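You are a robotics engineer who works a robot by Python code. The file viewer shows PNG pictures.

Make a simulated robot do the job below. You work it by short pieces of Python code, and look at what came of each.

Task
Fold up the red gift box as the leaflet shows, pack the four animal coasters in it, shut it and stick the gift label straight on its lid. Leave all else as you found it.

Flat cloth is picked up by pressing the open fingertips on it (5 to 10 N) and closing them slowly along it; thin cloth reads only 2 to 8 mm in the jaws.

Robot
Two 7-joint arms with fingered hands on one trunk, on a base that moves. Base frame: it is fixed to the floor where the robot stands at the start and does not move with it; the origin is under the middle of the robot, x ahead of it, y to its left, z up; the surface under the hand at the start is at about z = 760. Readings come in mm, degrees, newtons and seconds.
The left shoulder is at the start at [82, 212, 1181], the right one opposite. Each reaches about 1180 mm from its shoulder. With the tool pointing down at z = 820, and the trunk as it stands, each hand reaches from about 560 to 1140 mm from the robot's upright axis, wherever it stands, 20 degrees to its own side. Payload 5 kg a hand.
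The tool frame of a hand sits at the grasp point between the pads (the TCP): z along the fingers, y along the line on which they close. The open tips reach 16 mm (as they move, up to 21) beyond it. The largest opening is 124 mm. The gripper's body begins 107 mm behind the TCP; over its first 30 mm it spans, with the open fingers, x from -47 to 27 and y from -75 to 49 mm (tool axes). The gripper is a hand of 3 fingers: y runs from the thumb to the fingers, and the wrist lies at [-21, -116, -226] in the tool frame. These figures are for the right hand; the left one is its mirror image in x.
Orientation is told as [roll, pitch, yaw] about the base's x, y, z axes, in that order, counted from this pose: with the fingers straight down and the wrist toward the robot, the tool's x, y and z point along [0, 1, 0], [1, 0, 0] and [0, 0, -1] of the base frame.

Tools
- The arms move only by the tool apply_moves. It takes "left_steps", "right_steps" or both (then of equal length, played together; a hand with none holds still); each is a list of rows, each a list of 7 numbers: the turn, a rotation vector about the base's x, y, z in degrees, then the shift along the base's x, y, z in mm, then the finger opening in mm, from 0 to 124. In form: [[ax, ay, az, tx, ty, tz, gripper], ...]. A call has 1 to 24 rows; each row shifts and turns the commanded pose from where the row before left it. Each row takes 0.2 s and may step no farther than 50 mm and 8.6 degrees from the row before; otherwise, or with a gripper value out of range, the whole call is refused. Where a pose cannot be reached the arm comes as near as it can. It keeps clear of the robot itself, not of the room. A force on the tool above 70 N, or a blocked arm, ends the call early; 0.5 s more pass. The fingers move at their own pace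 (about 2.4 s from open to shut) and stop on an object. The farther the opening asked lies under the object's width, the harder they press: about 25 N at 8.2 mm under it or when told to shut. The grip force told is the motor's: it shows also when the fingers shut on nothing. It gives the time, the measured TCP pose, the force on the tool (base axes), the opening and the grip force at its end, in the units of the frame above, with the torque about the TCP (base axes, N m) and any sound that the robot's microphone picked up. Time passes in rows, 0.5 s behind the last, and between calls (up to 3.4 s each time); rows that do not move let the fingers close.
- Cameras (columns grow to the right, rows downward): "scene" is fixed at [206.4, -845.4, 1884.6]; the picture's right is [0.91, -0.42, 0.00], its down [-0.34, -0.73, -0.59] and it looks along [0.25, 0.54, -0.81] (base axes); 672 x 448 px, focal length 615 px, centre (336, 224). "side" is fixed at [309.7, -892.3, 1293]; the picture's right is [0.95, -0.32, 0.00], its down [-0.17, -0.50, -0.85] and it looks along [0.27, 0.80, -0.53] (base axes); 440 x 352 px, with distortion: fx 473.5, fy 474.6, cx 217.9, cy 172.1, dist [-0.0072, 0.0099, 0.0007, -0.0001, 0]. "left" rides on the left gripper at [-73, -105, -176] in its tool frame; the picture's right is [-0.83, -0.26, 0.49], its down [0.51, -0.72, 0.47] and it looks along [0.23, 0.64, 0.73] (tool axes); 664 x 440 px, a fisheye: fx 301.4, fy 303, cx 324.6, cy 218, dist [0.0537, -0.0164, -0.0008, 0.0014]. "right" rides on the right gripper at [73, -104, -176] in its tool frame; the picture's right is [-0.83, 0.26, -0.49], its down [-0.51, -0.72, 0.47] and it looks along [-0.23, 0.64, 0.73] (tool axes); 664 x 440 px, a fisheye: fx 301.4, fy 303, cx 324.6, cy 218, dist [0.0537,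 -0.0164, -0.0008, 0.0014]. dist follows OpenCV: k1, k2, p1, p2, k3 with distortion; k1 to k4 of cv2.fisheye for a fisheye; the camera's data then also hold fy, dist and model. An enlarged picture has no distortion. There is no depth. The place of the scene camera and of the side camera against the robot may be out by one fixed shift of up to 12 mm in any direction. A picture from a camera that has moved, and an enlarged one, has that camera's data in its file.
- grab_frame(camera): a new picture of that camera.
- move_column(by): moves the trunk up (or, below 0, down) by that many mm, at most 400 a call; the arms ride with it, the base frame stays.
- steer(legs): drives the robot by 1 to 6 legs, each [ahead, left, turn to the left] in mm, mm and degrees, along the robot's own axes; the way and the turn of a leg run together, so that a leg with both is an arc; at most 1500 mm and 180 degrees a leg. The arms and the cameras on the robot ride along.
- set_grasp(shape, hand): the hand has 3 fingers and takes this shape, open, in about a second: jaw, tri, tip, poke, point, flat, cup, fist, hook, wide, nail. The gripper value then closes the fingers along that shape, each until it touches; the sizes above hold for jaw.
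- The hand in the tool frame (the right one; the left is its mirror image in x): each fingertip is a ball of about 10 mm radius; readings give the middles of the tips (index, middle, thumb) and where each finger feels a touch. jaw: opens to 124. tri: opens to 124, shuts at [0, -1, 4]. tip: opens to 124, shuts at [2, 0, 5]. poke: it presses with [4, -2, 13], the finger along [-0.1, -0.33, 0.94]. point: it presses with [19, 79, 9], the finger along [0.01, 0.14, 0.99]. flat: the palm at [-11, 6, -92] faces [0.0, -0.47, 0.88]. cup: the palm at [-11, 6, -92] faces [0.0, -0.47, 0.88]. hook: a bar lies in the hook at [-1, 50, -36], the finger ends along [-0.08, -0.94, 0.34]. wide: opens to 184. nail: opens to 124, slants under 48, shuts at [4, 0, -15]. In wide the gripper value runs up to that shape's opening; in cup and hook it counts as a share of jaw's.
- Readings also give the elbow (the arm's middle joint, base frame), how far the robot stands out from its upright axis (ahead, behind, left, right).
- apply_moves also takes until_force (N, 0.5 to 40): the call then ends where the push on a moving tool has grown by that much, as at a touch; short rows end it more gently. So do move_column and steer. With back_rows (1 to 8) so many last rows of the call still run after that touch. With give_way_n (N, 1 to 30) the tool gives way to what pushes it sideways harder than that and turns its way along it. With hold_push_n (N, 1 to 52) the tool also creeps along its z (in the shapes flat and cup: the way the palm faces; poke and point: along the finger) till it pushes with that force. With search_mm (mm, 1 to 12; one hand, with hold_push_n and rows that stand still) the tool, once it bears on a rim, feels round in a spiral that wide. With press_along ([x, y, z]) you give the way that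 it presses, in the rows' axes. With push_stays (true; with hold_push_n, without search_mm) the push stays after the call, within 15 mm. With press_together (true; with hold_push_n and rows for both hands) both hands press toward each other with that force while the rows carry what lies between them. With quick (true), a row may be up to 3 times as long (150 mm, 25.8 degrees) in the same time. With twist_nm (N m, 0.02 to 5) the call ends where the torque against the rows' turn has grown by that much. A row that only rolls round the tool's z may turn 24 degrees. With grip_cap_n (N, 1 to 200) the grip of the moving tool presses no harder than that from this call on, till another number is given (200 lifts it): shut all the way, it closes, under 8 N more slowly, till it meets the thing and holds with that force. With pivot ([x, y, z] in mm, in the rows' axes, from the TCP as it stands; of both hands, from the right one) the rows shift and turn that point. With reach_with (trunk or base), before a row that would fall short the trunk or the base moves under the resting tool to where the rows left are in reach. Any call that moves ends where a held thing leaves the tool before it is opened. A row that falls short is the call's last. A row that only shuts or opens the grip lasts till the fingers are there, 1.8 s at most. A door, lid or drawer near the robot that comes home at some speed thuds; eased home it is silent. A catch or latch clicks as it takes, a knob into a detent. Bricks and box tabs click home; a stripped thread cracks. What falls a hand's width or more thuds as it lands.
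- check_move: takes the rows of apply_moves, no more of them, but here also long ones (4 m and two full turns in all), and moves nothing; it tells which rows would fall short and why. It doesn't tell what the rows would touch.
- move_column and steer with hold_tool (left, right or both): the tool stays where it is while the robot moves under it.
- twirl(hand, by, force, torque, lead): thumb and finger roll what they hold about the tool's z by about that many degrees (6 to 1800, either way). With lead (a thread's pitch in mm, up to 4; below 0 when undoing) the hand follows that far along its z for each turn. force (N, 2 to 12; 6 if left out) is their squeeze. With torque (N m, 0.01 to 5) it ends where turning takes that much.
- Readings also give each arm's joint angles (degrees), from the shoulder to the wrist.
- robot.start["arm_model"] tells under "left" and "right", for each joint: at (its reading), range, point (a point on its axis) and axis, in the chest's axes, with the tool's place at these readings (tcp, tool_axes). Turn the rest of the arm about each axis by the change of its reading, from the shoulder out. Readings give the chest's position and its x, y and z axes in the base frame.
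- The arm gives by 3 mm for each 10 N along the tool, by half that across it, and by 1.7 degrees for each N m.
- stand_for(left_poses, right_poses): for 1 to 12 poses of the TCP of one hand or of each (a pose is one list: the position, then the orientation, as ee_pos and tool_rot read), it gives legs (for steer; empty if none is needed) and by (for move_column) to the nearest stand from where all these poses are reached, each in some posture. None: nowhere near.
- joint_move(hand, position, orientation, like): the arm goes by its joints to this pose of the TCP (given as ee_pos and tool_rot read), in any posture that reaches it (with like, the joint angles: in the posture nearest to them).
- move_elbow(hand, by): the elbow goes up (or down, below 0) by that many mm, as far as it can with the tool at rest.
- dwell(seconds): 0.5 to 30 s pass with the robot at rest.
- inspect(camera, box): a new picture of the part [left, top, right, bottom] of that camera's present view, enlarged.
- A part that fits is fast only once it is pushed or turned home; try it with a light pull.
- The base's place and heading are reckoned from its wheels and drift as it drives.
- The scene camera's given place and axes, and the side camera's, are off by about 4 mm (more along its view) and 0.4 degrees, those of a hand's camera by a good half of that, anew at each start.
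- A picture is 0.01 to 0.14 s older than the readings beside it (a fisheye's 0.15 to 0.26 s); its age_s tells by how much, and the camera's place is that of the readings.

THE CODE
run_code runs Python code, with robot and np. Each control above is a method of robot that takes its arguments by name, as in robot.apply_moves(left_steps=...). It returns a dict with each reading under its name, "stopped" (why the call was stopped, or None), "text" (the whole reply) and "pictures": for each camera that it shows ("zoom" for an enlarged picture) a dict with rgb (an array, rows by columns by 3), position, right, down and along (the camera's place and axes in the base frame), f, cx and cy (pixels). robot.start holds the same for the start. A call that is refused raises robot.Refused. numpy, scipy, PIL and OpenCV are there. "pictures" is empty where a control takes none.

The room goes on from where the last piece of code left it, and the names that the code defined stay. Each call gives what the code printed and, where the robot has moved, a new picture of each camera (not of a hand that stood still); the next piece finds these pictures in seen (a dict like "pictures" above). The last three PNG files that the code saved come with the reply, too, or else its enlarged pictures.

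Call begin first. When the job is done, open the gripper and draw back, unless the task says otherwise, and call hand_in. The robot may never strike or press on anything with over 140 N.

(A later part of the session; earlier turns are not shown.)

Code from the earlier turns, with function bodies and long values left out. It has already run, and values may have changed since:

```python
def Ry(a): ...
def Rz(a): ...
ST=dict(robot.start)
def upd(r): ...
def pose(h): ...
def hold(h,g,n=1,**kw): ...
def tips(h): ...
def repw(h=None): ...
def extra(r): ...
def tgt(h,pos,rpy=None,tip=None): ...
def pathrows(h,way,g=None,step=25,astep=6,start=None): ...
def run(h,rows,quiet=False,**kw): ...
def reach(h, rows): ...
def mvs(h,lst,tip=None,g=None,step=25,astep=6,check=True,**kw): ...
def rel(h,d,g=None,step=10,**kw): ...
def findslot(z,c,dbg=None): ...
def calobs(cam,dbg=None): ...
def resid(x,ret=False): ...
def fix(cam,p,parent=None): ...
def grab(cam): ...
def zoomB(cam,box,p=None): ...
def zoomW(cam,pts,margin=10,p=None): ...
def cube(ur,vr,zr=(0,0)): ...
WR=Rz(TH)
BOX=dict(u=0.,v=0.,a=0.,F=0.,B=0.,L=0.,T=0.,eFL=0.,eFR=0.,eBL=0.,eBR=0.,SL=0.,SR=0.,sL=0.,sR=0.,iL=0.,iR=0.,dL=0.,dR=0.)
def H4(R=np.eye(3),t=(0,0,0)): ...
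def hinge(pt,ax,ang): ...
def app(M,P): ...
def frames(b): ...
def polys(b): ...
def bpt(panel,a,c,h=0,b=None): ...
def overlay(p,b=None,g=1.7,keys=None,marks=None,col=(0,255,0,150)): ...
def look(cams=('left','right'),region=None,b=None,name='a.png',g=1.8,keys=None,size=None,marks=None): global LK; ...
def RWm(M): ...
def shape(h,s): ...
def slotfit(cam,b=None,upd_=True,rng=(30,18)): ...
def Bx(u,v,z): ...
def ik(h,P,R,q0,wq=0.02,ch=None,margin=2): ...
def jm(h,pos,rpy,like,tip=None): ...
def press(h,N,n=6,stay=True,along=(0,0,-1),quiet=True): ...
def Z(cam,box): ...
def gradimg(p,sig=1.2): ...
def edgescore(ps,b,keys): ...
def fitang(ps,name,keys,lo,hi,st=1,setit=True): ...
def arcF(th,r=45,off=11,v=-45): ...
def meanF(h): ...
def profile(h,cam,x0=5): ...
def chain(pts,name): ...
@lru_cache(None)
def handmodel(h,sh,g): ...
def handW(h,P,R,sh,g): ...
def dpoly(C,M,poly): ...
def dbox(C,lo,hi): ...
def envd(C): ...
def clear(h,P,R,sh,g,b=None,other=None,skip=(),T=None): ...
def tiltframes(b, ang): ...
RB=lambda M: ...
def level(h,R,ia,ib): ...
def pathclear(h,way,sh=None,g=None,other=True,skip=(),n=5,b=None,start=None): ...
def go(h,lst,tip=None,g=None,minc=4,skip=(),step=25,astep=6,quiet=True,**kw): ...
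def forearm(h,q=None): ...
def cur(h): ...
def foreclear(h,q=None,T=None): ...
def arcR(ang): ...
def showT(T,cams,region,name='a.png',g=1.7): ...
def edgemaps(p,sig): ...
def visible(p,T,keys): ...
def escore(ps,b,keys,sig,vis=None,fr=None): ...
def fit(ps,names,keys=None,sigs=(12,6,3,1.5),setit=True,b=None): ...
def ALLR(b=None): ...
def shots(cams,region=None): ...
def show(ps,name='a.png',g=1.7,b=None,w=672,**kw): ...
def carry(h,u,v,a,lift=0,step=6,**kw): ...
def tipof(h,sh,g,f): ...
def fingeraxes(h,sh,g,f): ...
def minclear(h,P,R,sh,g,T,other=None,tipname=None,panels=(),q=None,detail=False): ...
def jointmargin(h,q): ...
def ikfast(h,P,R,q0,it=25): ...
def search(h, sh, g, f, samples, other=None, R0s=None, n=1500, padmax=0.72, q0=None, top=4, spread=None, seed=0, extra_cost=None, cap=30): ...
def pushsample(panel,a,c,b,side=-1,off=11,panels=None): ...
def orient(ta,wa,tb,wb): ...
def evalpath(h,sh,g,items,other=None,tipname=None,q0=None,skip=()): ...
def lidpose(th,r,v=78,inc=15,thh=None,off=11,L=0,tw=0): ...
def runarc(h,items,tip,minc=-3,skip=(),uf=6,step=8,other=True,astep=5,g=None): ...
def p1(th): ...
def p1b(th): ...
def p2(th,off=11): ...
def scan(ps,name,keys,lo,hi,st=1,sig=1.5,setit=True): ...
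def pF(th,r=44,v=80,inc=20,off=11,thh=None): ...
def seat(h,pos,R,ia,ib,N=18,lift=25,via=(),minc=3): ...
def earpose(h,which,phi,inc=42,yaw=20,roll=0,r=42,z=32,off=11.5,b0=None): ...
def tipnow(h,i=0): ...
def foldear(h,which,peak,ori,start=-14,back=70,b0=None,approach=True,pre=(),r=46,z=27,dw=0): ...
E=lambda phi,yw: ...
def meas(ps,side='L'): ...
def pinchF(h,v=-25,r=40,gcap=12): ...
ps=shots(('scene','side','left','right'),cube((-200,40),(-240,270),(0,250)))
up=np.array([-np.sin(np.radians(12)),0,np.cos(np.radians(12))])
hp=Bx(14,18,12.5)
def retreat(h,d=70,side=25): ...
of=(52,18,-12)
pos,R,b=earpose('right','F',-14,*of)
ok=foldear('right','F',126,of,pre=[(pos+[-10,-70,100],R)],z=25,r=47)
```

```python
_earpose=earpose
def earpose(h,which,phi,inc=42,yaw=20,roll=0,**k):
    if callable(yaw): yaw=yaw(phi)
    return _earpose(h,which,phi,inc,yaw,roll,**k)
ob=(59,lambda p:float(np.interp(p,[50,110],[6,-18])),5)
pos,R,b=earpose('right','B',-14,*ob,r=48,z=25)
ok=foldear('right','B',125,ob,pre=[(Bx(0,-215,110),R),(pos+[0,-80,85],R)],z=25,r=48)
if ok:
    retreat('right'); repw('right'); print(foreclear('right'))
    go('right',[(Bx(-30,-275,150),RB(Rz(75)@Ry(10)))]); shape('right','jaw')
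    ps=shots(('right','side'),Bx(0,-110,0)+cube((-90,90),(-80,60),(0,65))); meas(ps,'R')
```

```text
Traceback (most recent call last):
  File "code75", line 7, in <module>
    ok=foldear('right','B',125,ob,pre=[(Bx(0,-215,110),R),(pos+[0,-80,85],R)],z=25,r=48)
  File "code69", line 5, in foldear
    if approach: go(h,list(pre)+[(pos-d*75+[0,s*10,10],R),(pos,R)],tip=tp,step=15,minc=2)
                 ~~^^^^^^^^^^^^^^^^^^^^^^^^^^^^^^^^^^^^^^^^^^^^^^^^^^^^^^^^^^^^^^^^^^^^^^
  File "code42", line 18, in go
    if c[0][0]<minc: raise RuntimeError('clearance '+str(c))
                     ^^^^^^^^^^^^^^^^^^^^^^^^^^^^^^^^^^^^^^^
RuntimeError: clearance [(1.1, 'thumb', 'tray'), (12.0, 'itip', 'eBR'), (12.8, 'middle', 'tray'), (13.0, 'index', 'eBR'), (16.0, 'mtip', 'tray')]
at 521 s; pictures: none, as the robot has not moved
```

```python
def earpose(h,which,phi,inc=42,yaw=20,roll=0,**k):
    if callable(yaw): yaw=yaw(phi)
    if callable(inc): inc=inc(phi)
    return _earpose(h,which,phi,inc,yaw,roll,**k)
ob=(lambda p:float(np.interp(p,[20,90],[66,57])),lambda p:float(np.interp(p,[50,110],[6,-18])),5)
pos,R,b=earpose('right','B',-14,*ob,r=48,z=26)
ok=foldear('right','B',125,ob,pre=[(Bx(0,-215,110),R),(pos+[0,-70,95],R)],z=26,r=48)
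if ok:
    retreat('right'); repw('right'); print(foreclear('right'))
    go('right',[(Bx(-30,-275,150),RB(Rz(75)@Ry(10)))]); shape('right','jaw')
    ps=shots(('right','side'),Bx(0,-110,0)+cube((-90,90),(-80,60),(0,65))); meas(ps,'R')
```

```text
arc done F [ 0.8  0.2 -0.3] min clr (13.2, 'thumb', 'tray')  {}
arc done F [ 0.5 -0.9 -0. ] min clr (8.3, 'thumb', 'tray')  {}
arc done F [ 0.3 -0.6 -0.1] min clr (8.7, 'thumb', 'tray')  {}
arc done F [-0.8 -0.4 -0.1] min clr (10.4, 'index', 'eFR')  {}
arc done F [-0.  -0.5 -0.1] min clr (10.5, 'index', 'eFR')  {}
right W [ -66.6 -249.5   57.3] rpy [ -2.6 -22.5  90.8] F [ 0.5 -0.1  1. ] w 0.0 ff 0.1 point 
   tips [[-86.4, -178.2, 85.6], [-55.9, -285.1, 118.7], [-91.3, -227.4, 100.6]] elb [-459. -569.  331.] q [ 59  52 -56  81 125 -64 -92]
[(154, 'tray'), (176, 'disp'), (183, 'table')]
fit {'u': -103.5, 'v': 16.2, 'a': -1.8} score 221
eFR [(86.0, 36)] med 19
eBR [(88.0, 23), (100.0, 7), (108.0, 5)] med 4
fit {'F': 87.9, 'B': 89.4, 'eFR': 86.8, 'eBR': 87.4} score 164
at 546 s; pictures: scene, right, side, a.png
```

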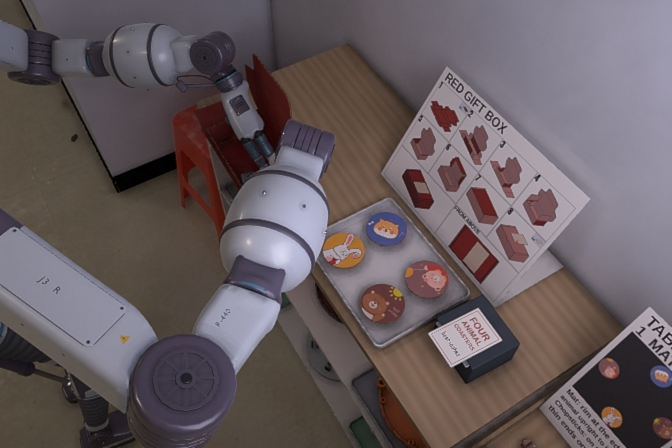

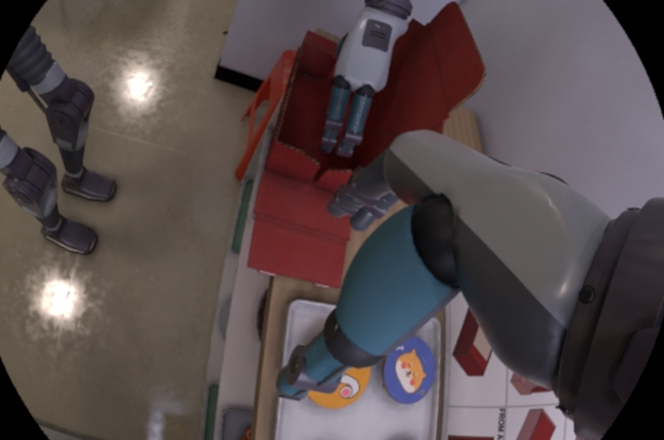

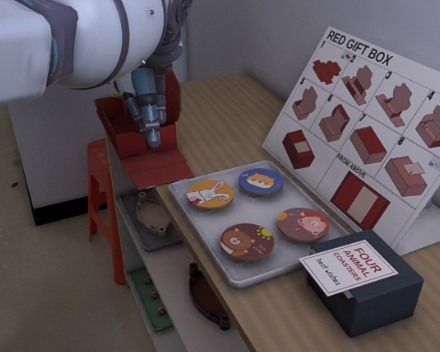

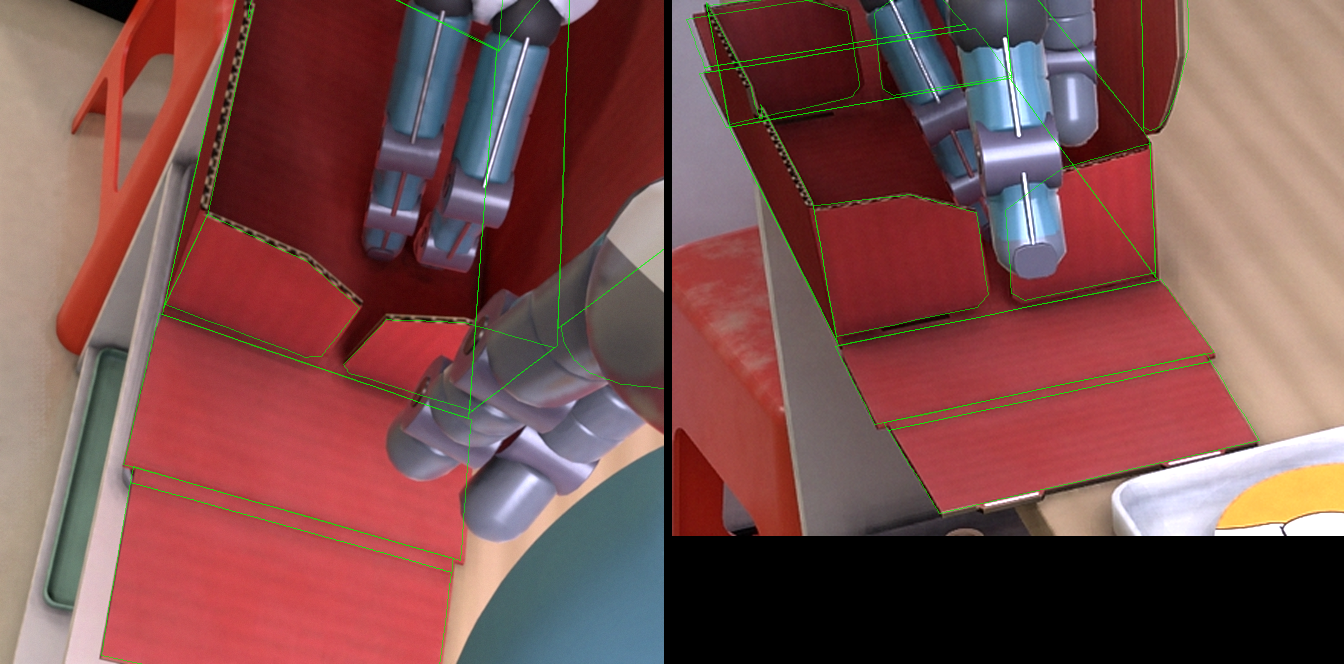

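```python
BOX.update(F=86,B=90.5); hold('right',124,2)
TT124={h:tipof(h,'jaw',124,'t') for h in('left','right')}
def sidepose(h,th,r=52,uu=None,off=12,pitch=-84,yaw=8,**ang):
    s=1 if h=='left' else -1; n='L' if s>0 else 'R'; b={**BOX,'S'+n:th,**ang}
    uu=float(np.interp(th,[12,35],[-52,-38])) if uu is None else uu
    pos=app(frames(b)['S'+n],[uu,s*(107.8+r),-off]); return pos,RB(Rz(-s*yaw)@Ry(pitch)),b
evalpath('right','jaw',124,[(t,tgt('right',*sidepose('right',t)[:2],TT124['right']),sidepose('right',t)[2]) for t in(0,15,30,60,90)],cur('left'))
pos,R,b=sidepose('right',0,off=24)
go('right',[(Bx(-150,-270,110),RB(Rz(35)@Ry(-35))),(Bx(-140,-200,30),RB(Rz(12)@Ry(-75))),(pos+[-55,0,0],R)],tip=TT124['right']); repw('right'); print(foreclear('right'))
go('right',[(pos,R)],tip=TT124['right'],step=8,minc=2,until_force=3); repw('right')
show(shots(('left','side'),Bx(-60,-150,0)+cube((-90,90),(-80,60),(-30,65))),g=2.0)
```

```text
0 e0 [ 10  31 -39  99  51  58 -37] [(-7.5, 'thumb', 'SR'), (-3.9, 'ttip', 'SR'), (-1.0, 'thumb', 'sR'), (1.1, 'ttip', 'sR')] (204, 'iR')
15 e0 [  9  31 -38 101  52  56 -38] [(-8.0, 'thumb', 'SR'), (-3.4, 'ttip', 'SR'), (-3.2, 'thumb', 'sR'), (0.7, 'ttip', 'sR')] (205, 'iR')
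30 e0 [ 10  31 -37 102  53  55 -39] [(-10.1, 'thumb', 'SR'), (-7.8, 'thumb', 'sR'), (-3.7, 'thumb', 'iR'), (-2.6, 'ttip', 'SR')] (201, 'iR')
60 e0 [ 10  30 -36 105  54  52 -42] [(-4.5, 'thumb', 'SR'), (-4.4, 'thumb', 'sR'), (-2.8, 'thumb', 'iR'), (-0.6, 'ttip', 'SR')] (202, 'SR')
90 e0 [ 10  28 -37 107  54  50 -45] [(0.7, 'ttip', 'SR'), (1.2, 'thumb', 'SR'), (1.5, 'thumb', 'sR'), (1.7, 'ttip', 'eFR')] (203, 'F')
right W [-210.4 -140.4   50.7] rpy [ -3.6 -84.3   9.6] F [-0.4 -0.8  0.3] w 117.2 ff 0.0 jaw 
   tips [[-200.4, -129.4, 120.8], [-196.9, -154.1, 121.1], [-214.8, -141.6, -21.3]] elb [-815. -349.  128.] q [ -4  20 -23 100  29  52 -23]
[(266, 'SR'), (266, 'iR'), (269, 'sR')]
right W [-152.3 -140.5   45.6] rpy [ -0.8 -84.    6.6] F [ 0.7  0.3 -0.6] w 117.2 ff 0.0 jaw 
   tips [[-141.8, -129.8, 115.7], [-138.4, -154.6, 115.9], [-157.0, -141.4, -26.4]] elb [-770. -339.  111.] q [  3  18 -22  96  29  50 -21]
at 559 s; pictures: scene, right, side, a.png
```

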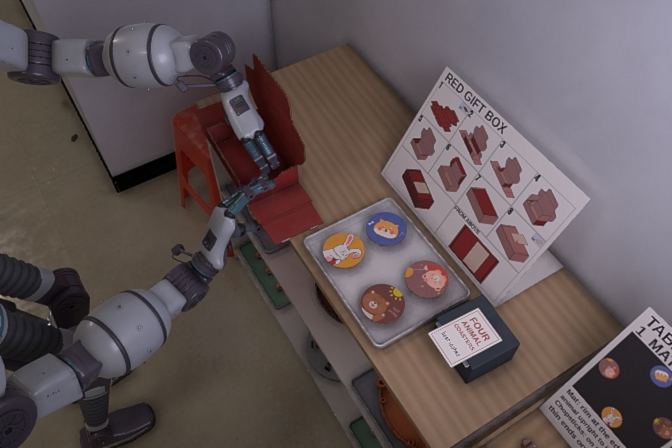

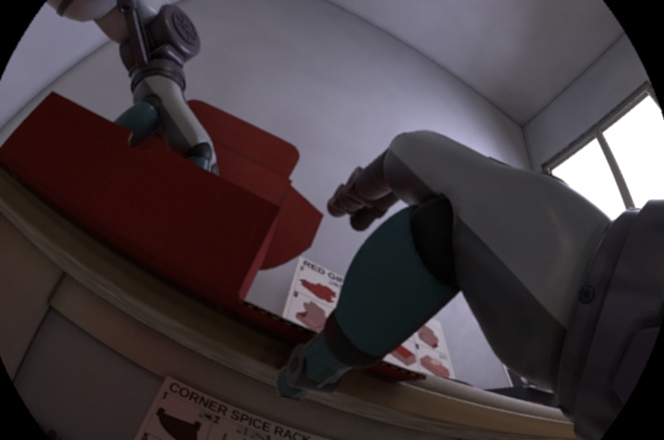

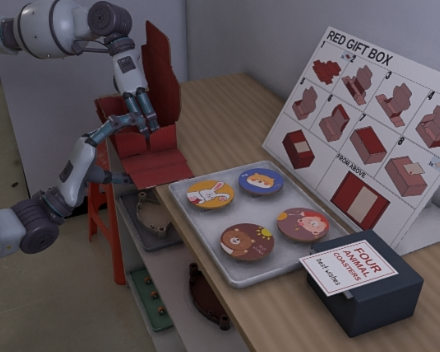

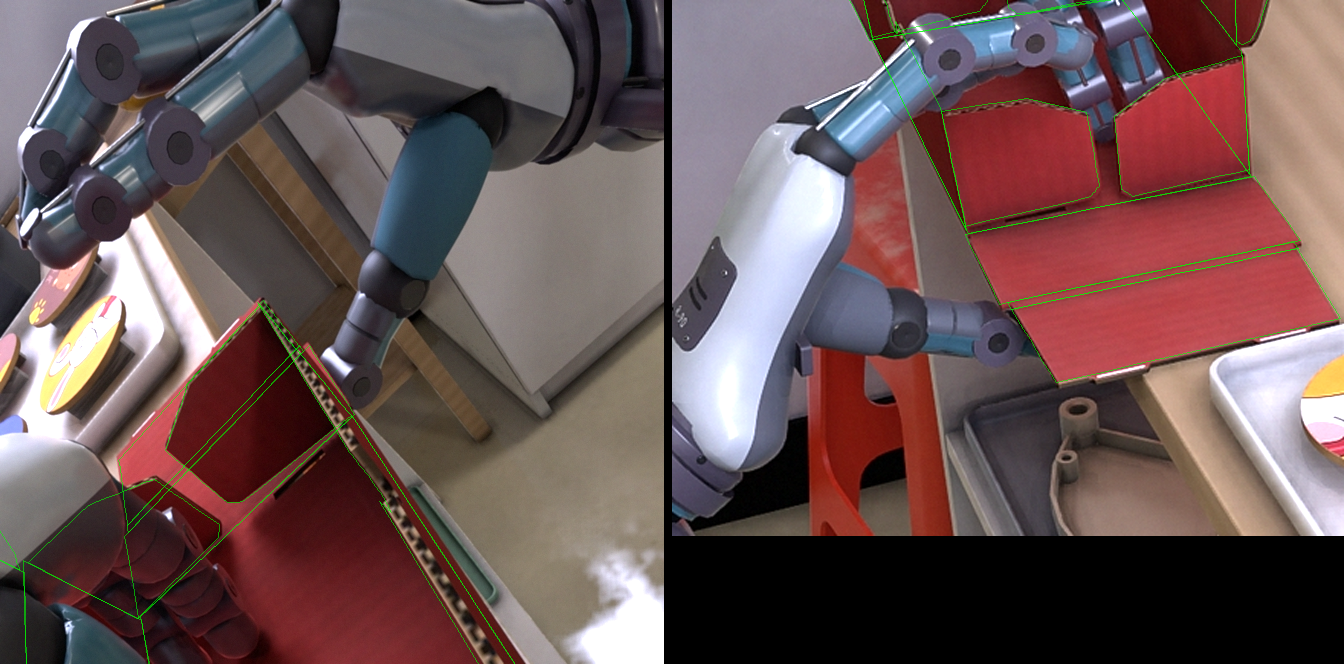

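```python
def sp(h,t): return sidepose(h,t,uu=float(np.interp(t,[30,70],[-52,-45])),off=float(np.interp(t,[0,60,90],[19,15,12.5])))
def raiseside(h,A):
    n='L' if h=='left' else 'R'; sk=[(a,k+n) for a in('thumb','ttip') for k in('S','s','i','eF')]
    for k in range(0,len(A),4):
        r=runarc(h,[sp(h,t) for t in A[k:k+4]],TT124[h],skip=sk,uf=4,minc=2,step=6)
        if r['stopped'] or np.linalg.norm(ST[h+'_force'])>5.5: print('HALT',A[k:k+4]); return False
    return True
raiseside('right',list(range(0,81,5)))
ps=shots(('side','left','scene'),Bx(0,-130,0)+cube((-80,80),(-90,60),(0,135))); scan(ps,'SR',['SR','sR','iR'],40,100); show(ps[:2],g=2.0)
```

```text
arc done F [-1.2  0.5 -2.2] min clr (8.7, 'ttip', 'table')  {}
arc done F [-0.5 -0.6 -2.2] min clr (8.9, 'ttip', 'table')  {}
arc done F [-1.4 -0.9 -1.5] min clr (17.5, 'ttip', 'table')  {}
arc done F [ 1.  -1.2 -0.7] min clr (19.0, 'thumb', 'F')  {}
arc done F [ 0.1 -1.4 -0.6] min clr (14.5, 'thumb', 'F')  {}
SR [(82.0, 396), (51.0, 342), (97.0, 182)] med 182
at 573 s; pictures: scene, right, side, a.png
```

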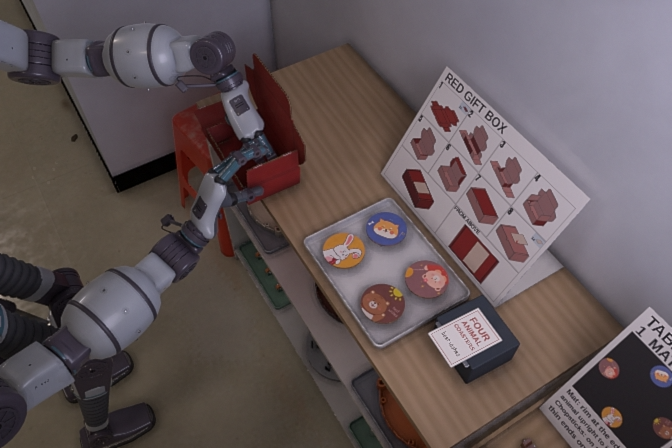

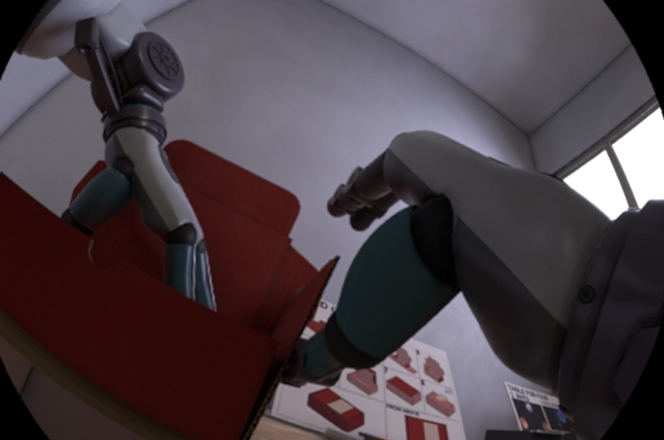

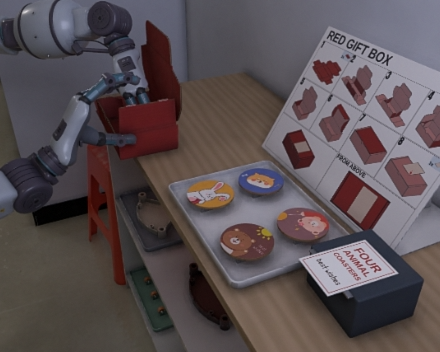

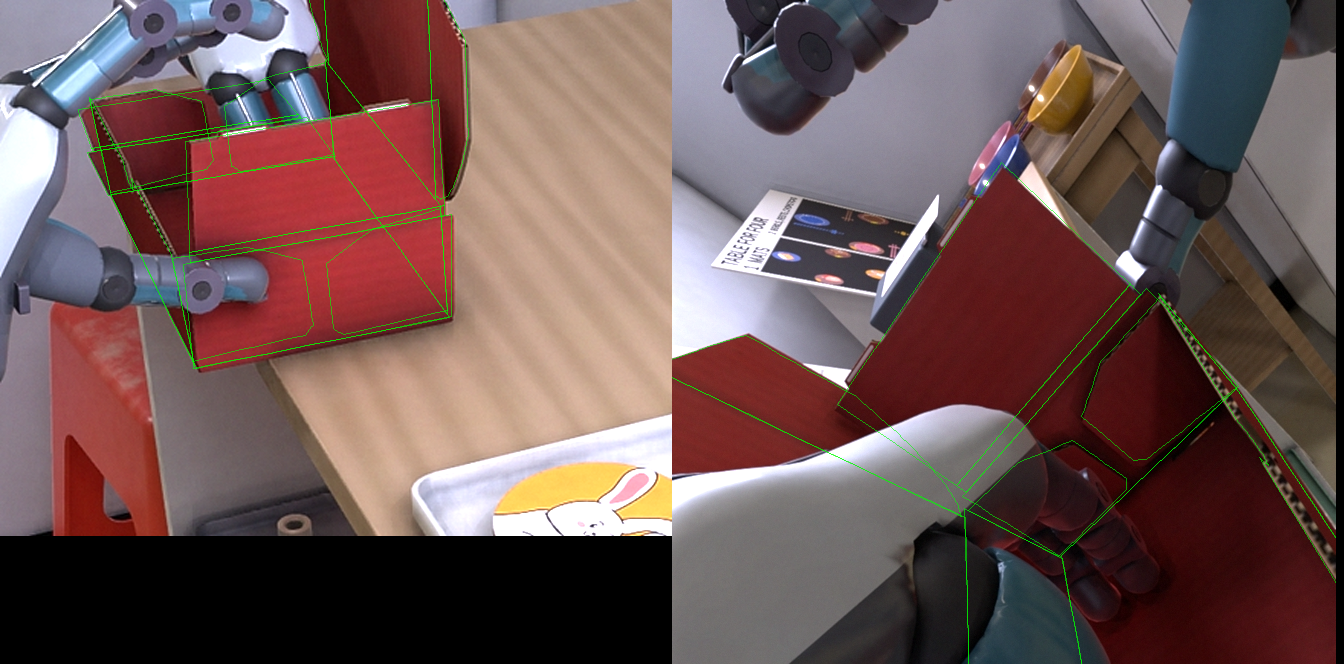

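```python
for t in (85,88,91,94):
    ok=raiseside('right',[t])
    if not ok or abs((np.array(ST['right_force'])@WR)[1])>3.2: break
ps=shots(('side','left'),Bx(0,-130,0)+cube((-80,80),(-90,60),(0,135))); scan(ps,'SR',['SR','sR','iR'],75,100)
upd(robot.dwell(seconds=3))
raiseside('right',list(range(t-4,44,-5)))
ps=shots(('side','left','scene'),Bx(0,-130,0)+cube((-80,80),(-90,60),(0,135))); scan(ps,'SR',['SR','sR','iR'],53,100); show(ps[:2],g=2.0)
```

```text
arc done F [ 0.6 -1.3  0.1] min clr (9.8, 'thumb', 'F')  {}
arc done F [-1.6 -2.9  0.4] min clr (7.0, 'thumb', 'F')  {}
arc done F [-0.5 -4.4 -1.3] min clr (4.2, 'thumb', 'F')  {}
SR [(91.0, 240), (81.0, 168), (100.0, 148)] med 164
arc done F [-0.3 -0.7  0.3] min clr (7.9, 'thumb', 'F')  {}
arc done F [ 0.2  0.2 -0. ] min clr (25.2, 'ttip', 'table')  {}
arc done F [-0.  -0.2 -0. ] min clr (21.9, 'ttip', 'table')  {}
SR [(66.0, 383), (53.0, 274), (84.0, 256)] med 230
at 590 s; pictures: scene, right, side, a.png
```

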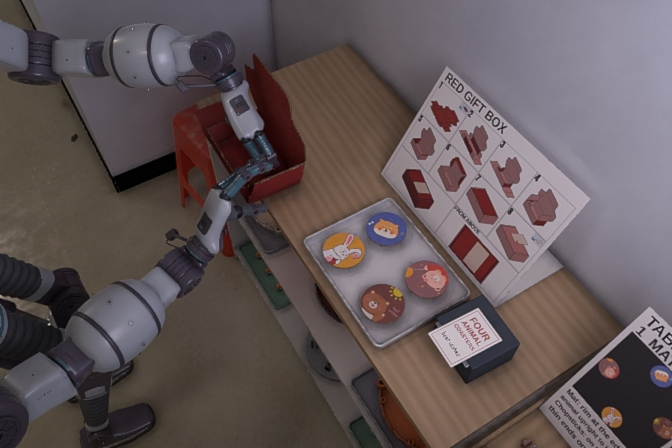

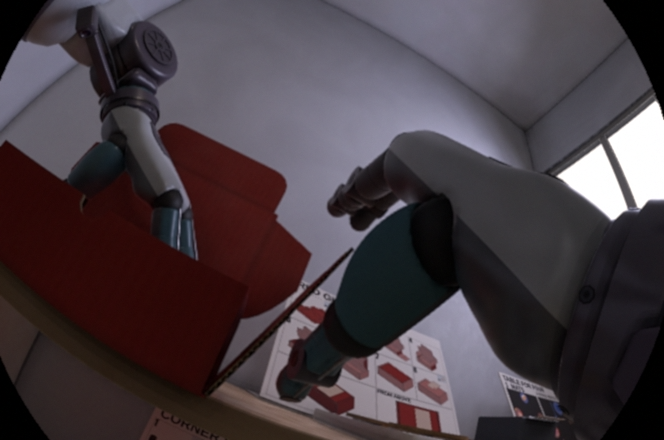

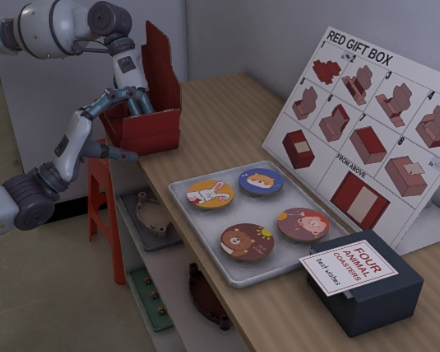

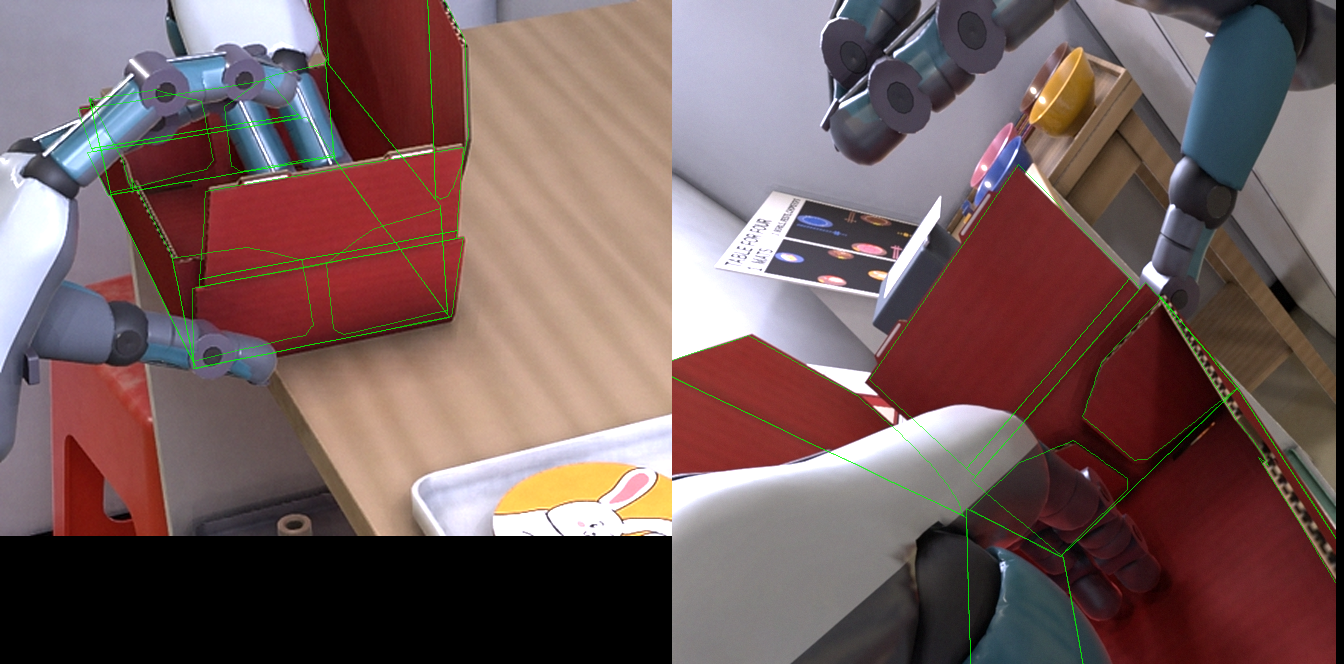

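```python
rel('right',[-60,-15,0],quiet=True,step=15)
go('right',[(Bx(-170,-240,190),RB(Rz(25)@Ry(-45)))])
rel('left',[-3,0,12],step=4,quiet=True); rel('left',[-25,0,115],step=15,quiet=True)
go('left',[(Bx(-90,270,170),RB(Rz(-50)@Ry(-10)))]); hold('left',124,2)
ps=shots(('scene','side','left'),cube((-200,40),(-240,270),(0,250)))
fit(ps,['u','v','a'],sigs=(4,2)); fit(ps,['u','v','a','B','F','eFL','eBL','SR'],sigs=(2,1.5))
hold('right',96,2)
up=np.array([-np.sin(np.radians(12)),0,np.cos(np.radians(12))]); hp=Bx(14,-16,12.5)
seat('right',hp,RB(Ry(-12)@Rz(90)),0,2,via=[(hp+up*190+[-50,-50,0],RB(Ry(-15)@Rz(60))),(hp+up*150,None),(hp+up*90,None)],lift=20)
print(foreclear('right'))
pos,R,b=sidepose('left',0,off=24,uu=-53)
go('left',[(Bx(-150,250,90),RB(Rz(-30)@Ry(-45))),(Bx(-140,200,30),RB(Rz(-12)@Ry(-75))),(pos+[-55,0,0],R)],tip=TT124['left']); repw('left'); print(foreclear('left'))
print(pathclear('left',[tgt('left',pos,R,TT124['left'])]))
show([ps[2],zoomW('right',Bx(0,130,0)+cube((-120,80),(-60,120),(-20,65)))],g=1.9)
```

```text
fit {'u': -102.3, 'v': 16.4, 'a': -1.8} score 3306
fit {'u': -101.3, 'v': 16.2, 'a': -1.7, 'B': 91.3, 'F': 84.5, 'eFL': 88.8, 'eBL': 90.6, 'SR': 67.5} score 3086
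right W [-85.6   1.5  19.7] rpy [-11.7  -1.1  88.1] F [-3.3  0.6 17.4] w 94.6 ff 4.5 jaw 
   tips [[-91.7, 58.3, 13.8], [-68.1, 56.8, 18.4], [-86.0, -58.6, 15.1]] elb [-462. -377.  161.] q [ 43  23 -39 100  56 -71 -54]
[(45, 'iR'), (77, 'dR'), (82, 'T')]
left W [-200.1  177.9   51.2] rpy [ -1.9 -84.2  -8. ] F [0.3 0.1 0.6] w 116.3 ff 0.1 jaw 
   tips [[-191.0, 167.7, 120.8], [-185.3, 191.9, 122.2], [-205.0, 179.1, -21.8]] elb [-764.  450.  153.] q [ -1  30 -28 100  40  57 -26]
[(263, 'iL'), (264, 'SL'), (266, 'sL')]
[(-2.1, 'ttip', 'table'), (3.1, 'thumb', 'SL'), (6.6, 'thumb', 'sL'), (8.1, 'ttip', 'SL'), (9.9, 'thumb', 'iL')]
at 623 s; pictures: scene, right, left, side, a.png
```

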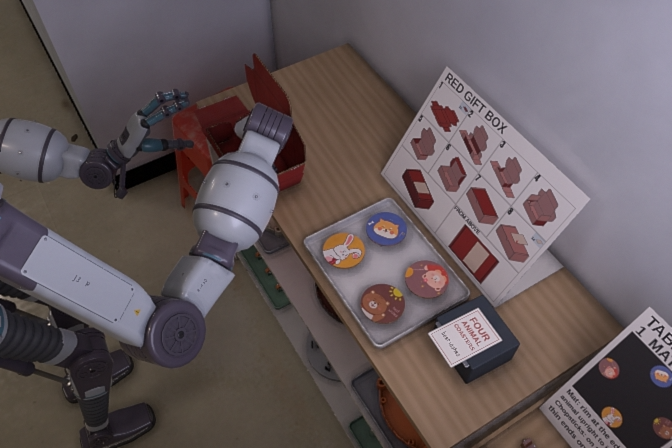

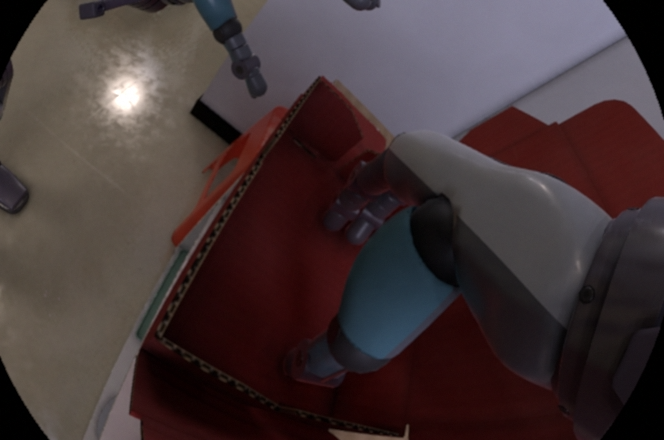

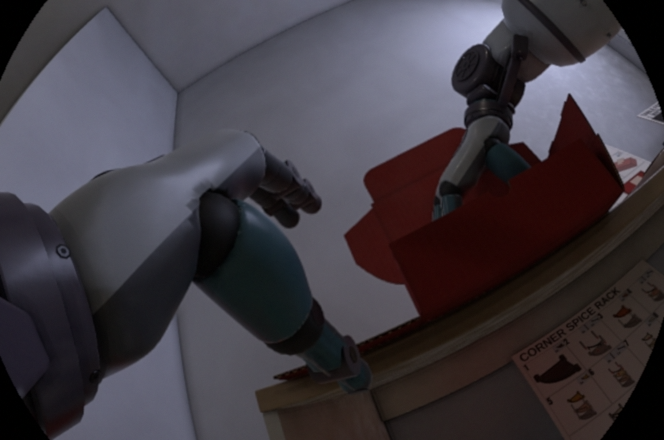

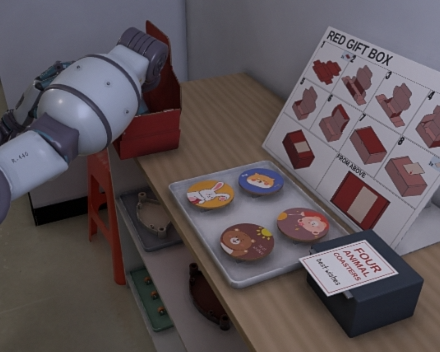

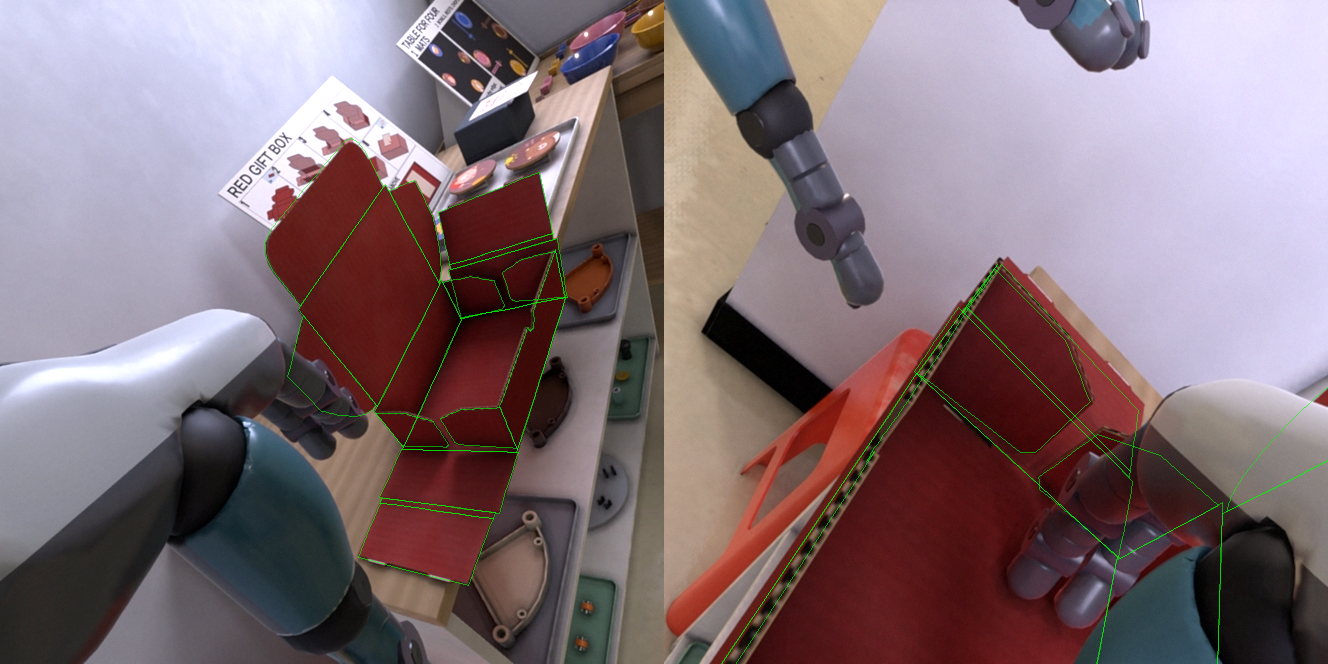

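```python
BOX.update(u=-102,F=85.5)
def sp(h,t): return sidepose(h,t,uu=float(np.interp(t,[20,35,70],[-58,-53,-45])),off=float(np.interp(t,[0,60,90],[17,15,12.5])))
pos,R,b=sidepose('left',0,off=22,uu=-58)
go('left',[(pos,R)],tip=TT124['left'],step=8,minc=1.5,until_force=2.5); repw('left')
ok=raiseside('left',list(range(0,81,5)))
if ok:
    for t in (85,88,90,92,94):
        ok=raiseside('left',[t])
        if not ok or abs((np.array(ST['left_force'])@WR)[1])>3.2: break
REGL=Bx(0,130,0)+cube((-80,80),(-60,90),(0,135))
ps=shots(('right','left','scene'),REGL); scan(ps,'SL',['SL','sL','iL'],60,100); show(ps[:2],g=2.0)
```

```text
left W [-147.4  176.1   47.7] rpy [  2.4 -83.7 -11.7] F [ 0.8 -0.7 -0.1] w 116.3 ff 0.1 jaw 
   tips [[-137.7, 165.4, 117.1], [-132.2, 189.6, 118.7], [-152.8, 178.0, -25.2]] elb [-728.  439.  136.] q [  4  29 -28  97  41  54 -26]
arc done F [-1.2  0.4 -1.8] min clr (3.6, 'ttip', 'table')  {}
arc done F [-1.1  0.5 -2.1] min clr (4.0, 'ttip', 'table')  {}
arc done F [-0.1  1.5 -1.4] min clr (13.3, 'ttip', 'table')  {}
arc done F [-0.5  1.2 -0.8] min clr (19.1, 'thumb', 'F')  {}
arc done F [-0.4  1.4 -0.5] min clr (14.6, 'thumb', 'F')  {}
arc done F [ 0.4  1.3 -0.1] min clr (10.0, 'thumb', 'F')  {}
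arc done F [0.7 1.3 0.1] min clr (7.1, 'thumb', 'F')  {}
arc done F [0.5 1.9 0.7] min clr (5.1, 'thumb', 'F')  {}
arc done F [ 0.7  1.7 -0.7] min clr (3.3, 'thumb', 'F')  {}
Traceback (most recent call last):
  File "code81", line 8, in <module>
    ok=raiseside('left',[t])
  File "code78", line 5, in raiseside
    r=runarc(h,[sp(h,t) for t in A[k:k+4]],TT124[h],skip=sk,uf=4,minc=2,step=6)
  File "code55", line 7, in runarc
    if worst[0][0]<minc: raise RuntimeError('clearance '+str(worst[:3]))
                         ^^^^^^^^^^^^^^^^^^^^^^^^^^^^^^^^^^^^^^^^^^^^^^^
RuntimeError: clearance [(1.5, 'thumb', 'F')]
at 646 s; pictures: scene, left, side
```

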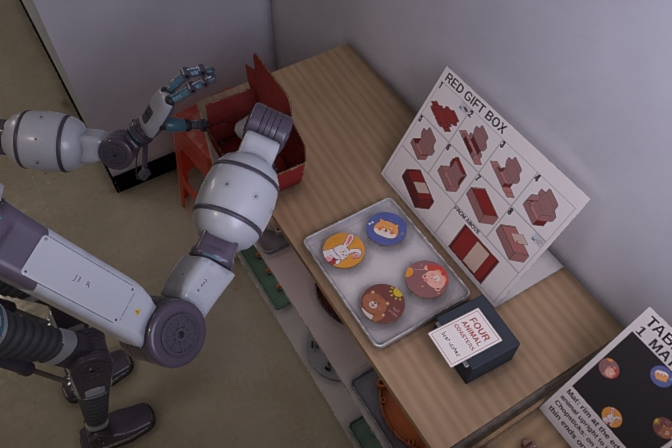

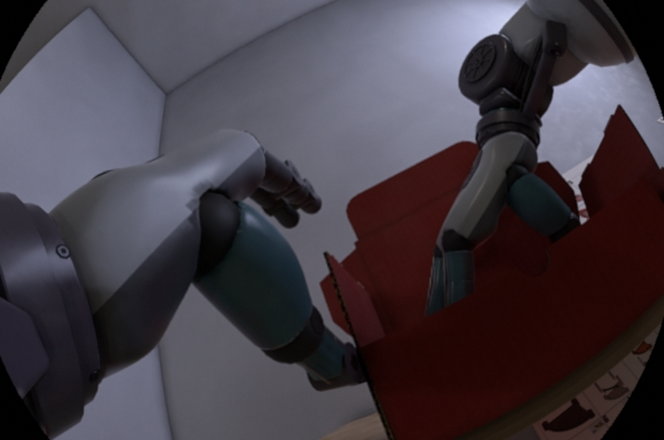

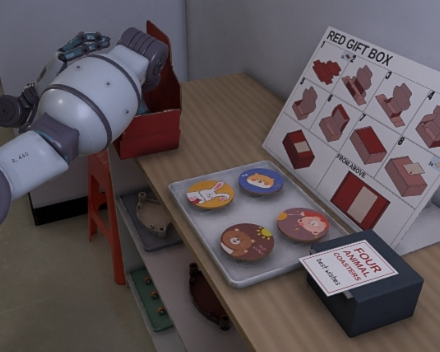

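```python
raiseside('left',list(range(88,44,-5))); rel('left',[-70,15,0],quiet=True,step=15); BOX['SL']=66
go('left',[(Bx(-130,270,170),RB(Rz(-50)@Ry(-25)))])
def rollpose(h,S,psi,g,pitch,r=45,off=11,uu=-4):
    s=1 if h=='left' else -1; n='L' if s>0 else 'R'; b={**BOX,'S'+n:S,'s'+n:psi/2,'i'+n:psi/2}
    pos=app(frames(b)['i'+n],[uu,s*(177.5+r),-off]); R=RB(Ry(-6)@Rz(-90*s)@Ry(pitch)); tip=(tipof(h,'jaw',g,'m')+tipof(h,'jaw',g,'i'))/2
    return tgt(h,pos,R,tip),b
def rollplan(x):
    S=float(np.interp(x,[-30,0],[63,91])); psi=float(np.interp(x,[-30,-27,0,180],[0,0,24,180]))
    g=float(np.interp(psi,[60,90,120,150,180],[66,58,42,30,11])); pitch=float(np.interp(x,[-30,0,60,110,180],[-58,-42,-20,-3,0])); return S,psi,g,pitch
for yw,g,uu,vv in((10,14,-4,-58),(25,20,-4,-52)):
    Rh,th_=level('right',RB(Rz(yw)),0,2); PP=tgt('right',Bx(uu,vv,17),RB(Rz(yw)))
    print(clear('right',*PP,'jaw',g,skip=[('*','base'),('*','table')])[:4],ikfast('right',*PP,ST['right_joint angles']))
OTH=handW('right',*tgt('right',Bx(-4,-58,17),RB(Rz(10))),'jaw',14); q=ST['left_joint angles']
for x in(-30,-15,0,30,60,90,120,150,180):
    S,psi,g,pitch=rollplan(x); PR,b=rollpose('left',S,psi,g,pitch); q,e=ikfast('left',*PR,q)
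    print(x,round(psi),round(g),'e%.0f'%e,round(jointmargin('left',q)),clear('left',*PR,'jaw',g,b=b,other=OTH,skip=[('itip','iL'),('mtip','iL')])[:4],foreclear('left',q)[0])
ps=shots(('scene','side','left'),cube((-200,40),(-200,240),(0,250)))
fit(ps,['u','v','a'],sigs=(4,2)); fit(ps,['u','v','a','B','F','SL','SR'],sigs=(2,1.5)); show(ps[2:])
```

```text
arc done F [ 0.1  0.5 -0.3] min clr (7.1, 'thumb', 'F')  {}
arc done F [0.5 0.  0.2] min clr (23.3, 'ttip', 'table')  {}
arc done F [ 0.2  0.  -0.3] min clr (19.5, 'ttip', 'table')  {}
[(1.9, 'middle', 'B'), (2.7, 'middle', 'L'), (13.3, 'thumb', 'F'), (15.8, 'palm', 'L')] (array([ 25.6,   9.9, -25.6, 113.3,   0.6, -79.6,  18.9]), np.float64(0.009074710102161498))
[(-0.2, 'middle', 'B'), (0.7, 'middle', 'L'), (14.1, 'palm', 'L'), (15.6, 'thumb', 'F')] (array([ 28.9,  15.7, -28.2, 112.3,  14. , -75.9,   9.2]), np.float64(0.006289894099480841))
-30 0 66 e140 2 [(-4.4, 'middle', 'iL'), (-0.2, 'index', 'iL'), (15.1, 'ttip', 'table'), (18.6, 'thumb', 'table')] (261, 'table')
-15 11 66 e59 2 [(1.4, 'middle', 'iL'), (3.7, 'index', 'iL'), (34.7, 'itip', 'sL'), (36.4, 'mtip', 'sL')] (231, 'table')
0 24 66 e0 2 [(7.7, 'index', 'iL'), (7.8, 'middle', 'iL'), (34.5, 'itip', 'sL'), (36.5, 'mtip', 'sL')] (196, 'iL')
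30 50 66 e0 4 [(10.1, 'index', 'iL'), (12.3, 'middle', 'iL'), (33.2, 'ttip', 'SL'), (33.2, 'ttip', 'sL')] (185, 'dL')
60 76 62 e0 3 [(11.9, 'index', 'iL'), (15.7, 'middle', 'iL'), (20.9, 'ttip', 'SL'), (21.0, 'ttip', 'sL')] (170, 'dL')
90 102 52 e0 2 [(8.7, 'ttip', 'SL'), (9.9, 'ttip', 'sL'), (10.6, 'ttip', 'eFL'), (14.0, 'index', 'iL')] (155, 'dL')
120 128 39 e21 2 [(0.0, 'ttip', 'SL'), (0.8, 'ttip', 'eFL'), (6.7, 'ttip', 'eBL'), (7.5, 'ttip', 'sL')] (152, 'dL')
150 154 27 e14 2 [(1.2, 'ttip', 'SL'), (2.3, 'ttip', 'eFL'), (8.2, 'ttip', 'eBL'), (9.9, 'thumb', 'SL')] (140, 'dL')
180 180 11 e9 2 [(3.1, 'mtip', 'eBL'), (3.7, 'ttip', 'SL'), (4.8, 'itip', 'eFL'), (4.9, 'ttip', 'eFL')] (136, 'dL')
fit {'u': -99.2, 'v': 18.1, 'a': -1.9} score 1736
fit {'u': -98.9, 'v': 18.9, 'a': -1.7, 'B': 91.6, 'F': 85.6, 'SL': 67.0, 'SR': 67.1} score 1585
at 658 s; pictures: scene, left, side, a.png
```

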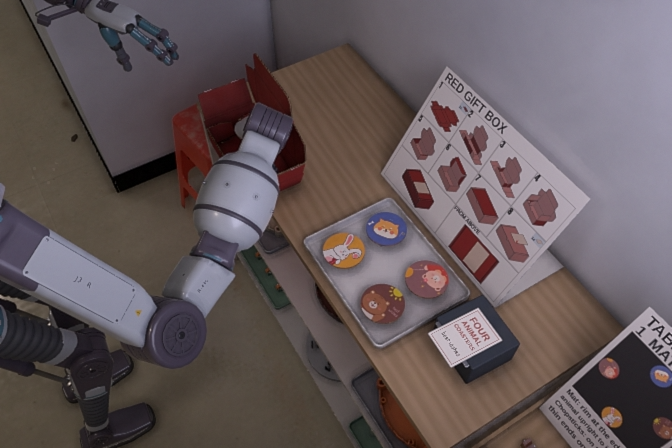

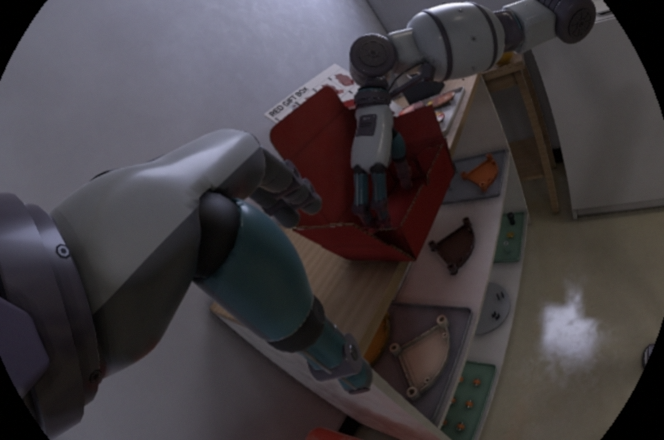

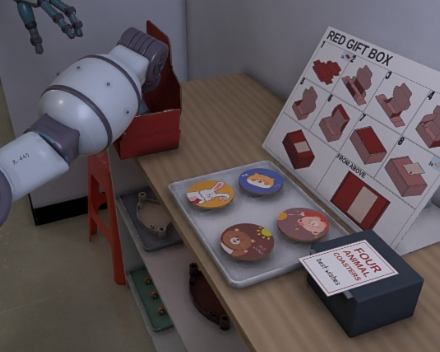

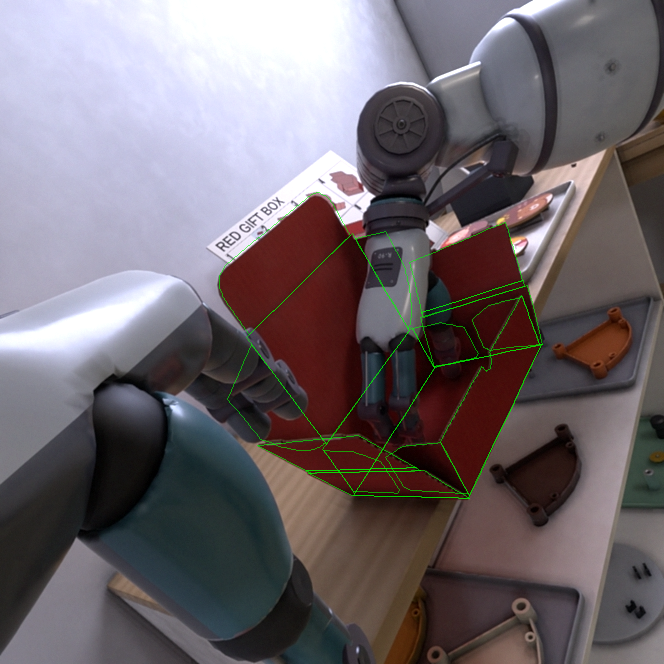

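```python
repw('left')
q=np.array([44,29,-39,101,62,-69,-56.])
for x in(180,120,60,0,-15,-30):
    S,psi,g,pitch=rollplan(x); PR,b=rollpose('left',S,psi,g,pitch); q,e=ikfast('left',*PR,q); print(x,round(e),q.round())
qs=q.copy()
P,R=pose('left'); print(ikfast('left',P,R,qs))
S,psi,g,pitch=rollplan(-30); PR,b=rollpose('left',S,psi,g,pitch)
print(reach('left',pathrows('left',[(PR[0]+[0,40,60],PR[1]),PR]+[rollpose('left',*rollplan(x))[0] for x in(-15,0,30,60,90,120,150,180)])))
```

```text
left W [-223.7  290.8  170.1] rpy [ -0.6 -25.  -51.5] F [-0.4  0.   0.3] w 121.3 ff 0.1 jaw 
   tips [[-190.0, 234.3, 196.6], [-169.3, 248.1, 195.9], [-264.4, 342.6, 137.9]] elb [-531.  670.  658.] q [-16 109 -12 128  72  19  -2]
180 0 [ 43.  37. -36. 102.  71. -73. -59.]
120 0 [ 44.  37. -35. 103.  73. -73. -57.]
60 0 [ 39.  38. -27. 100.  93. -70. -71.]
0 0 [ 35.  36. -19.  88. 116. -76. -90.]
-15 0 [ 34.  34. -15.  80. 123. -83. -97.]
-30 0 [  35.   31.  -12.   70.  128.  -92. -103.]
(array([-15.3,  68.8,  11.7, 127.6, 100.8, -27.6, -45.1]), np.float64(0.008570119417124898))
(True, 'every row is in reach\nleft fingertips at the last pose, as now bent (base frame): [[428.0, 182.0, 779.0], [453.0, 183.0, 781.0], [425.0, 326.0, 783.0]]')
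at 658 s; pictures: scene, side
```

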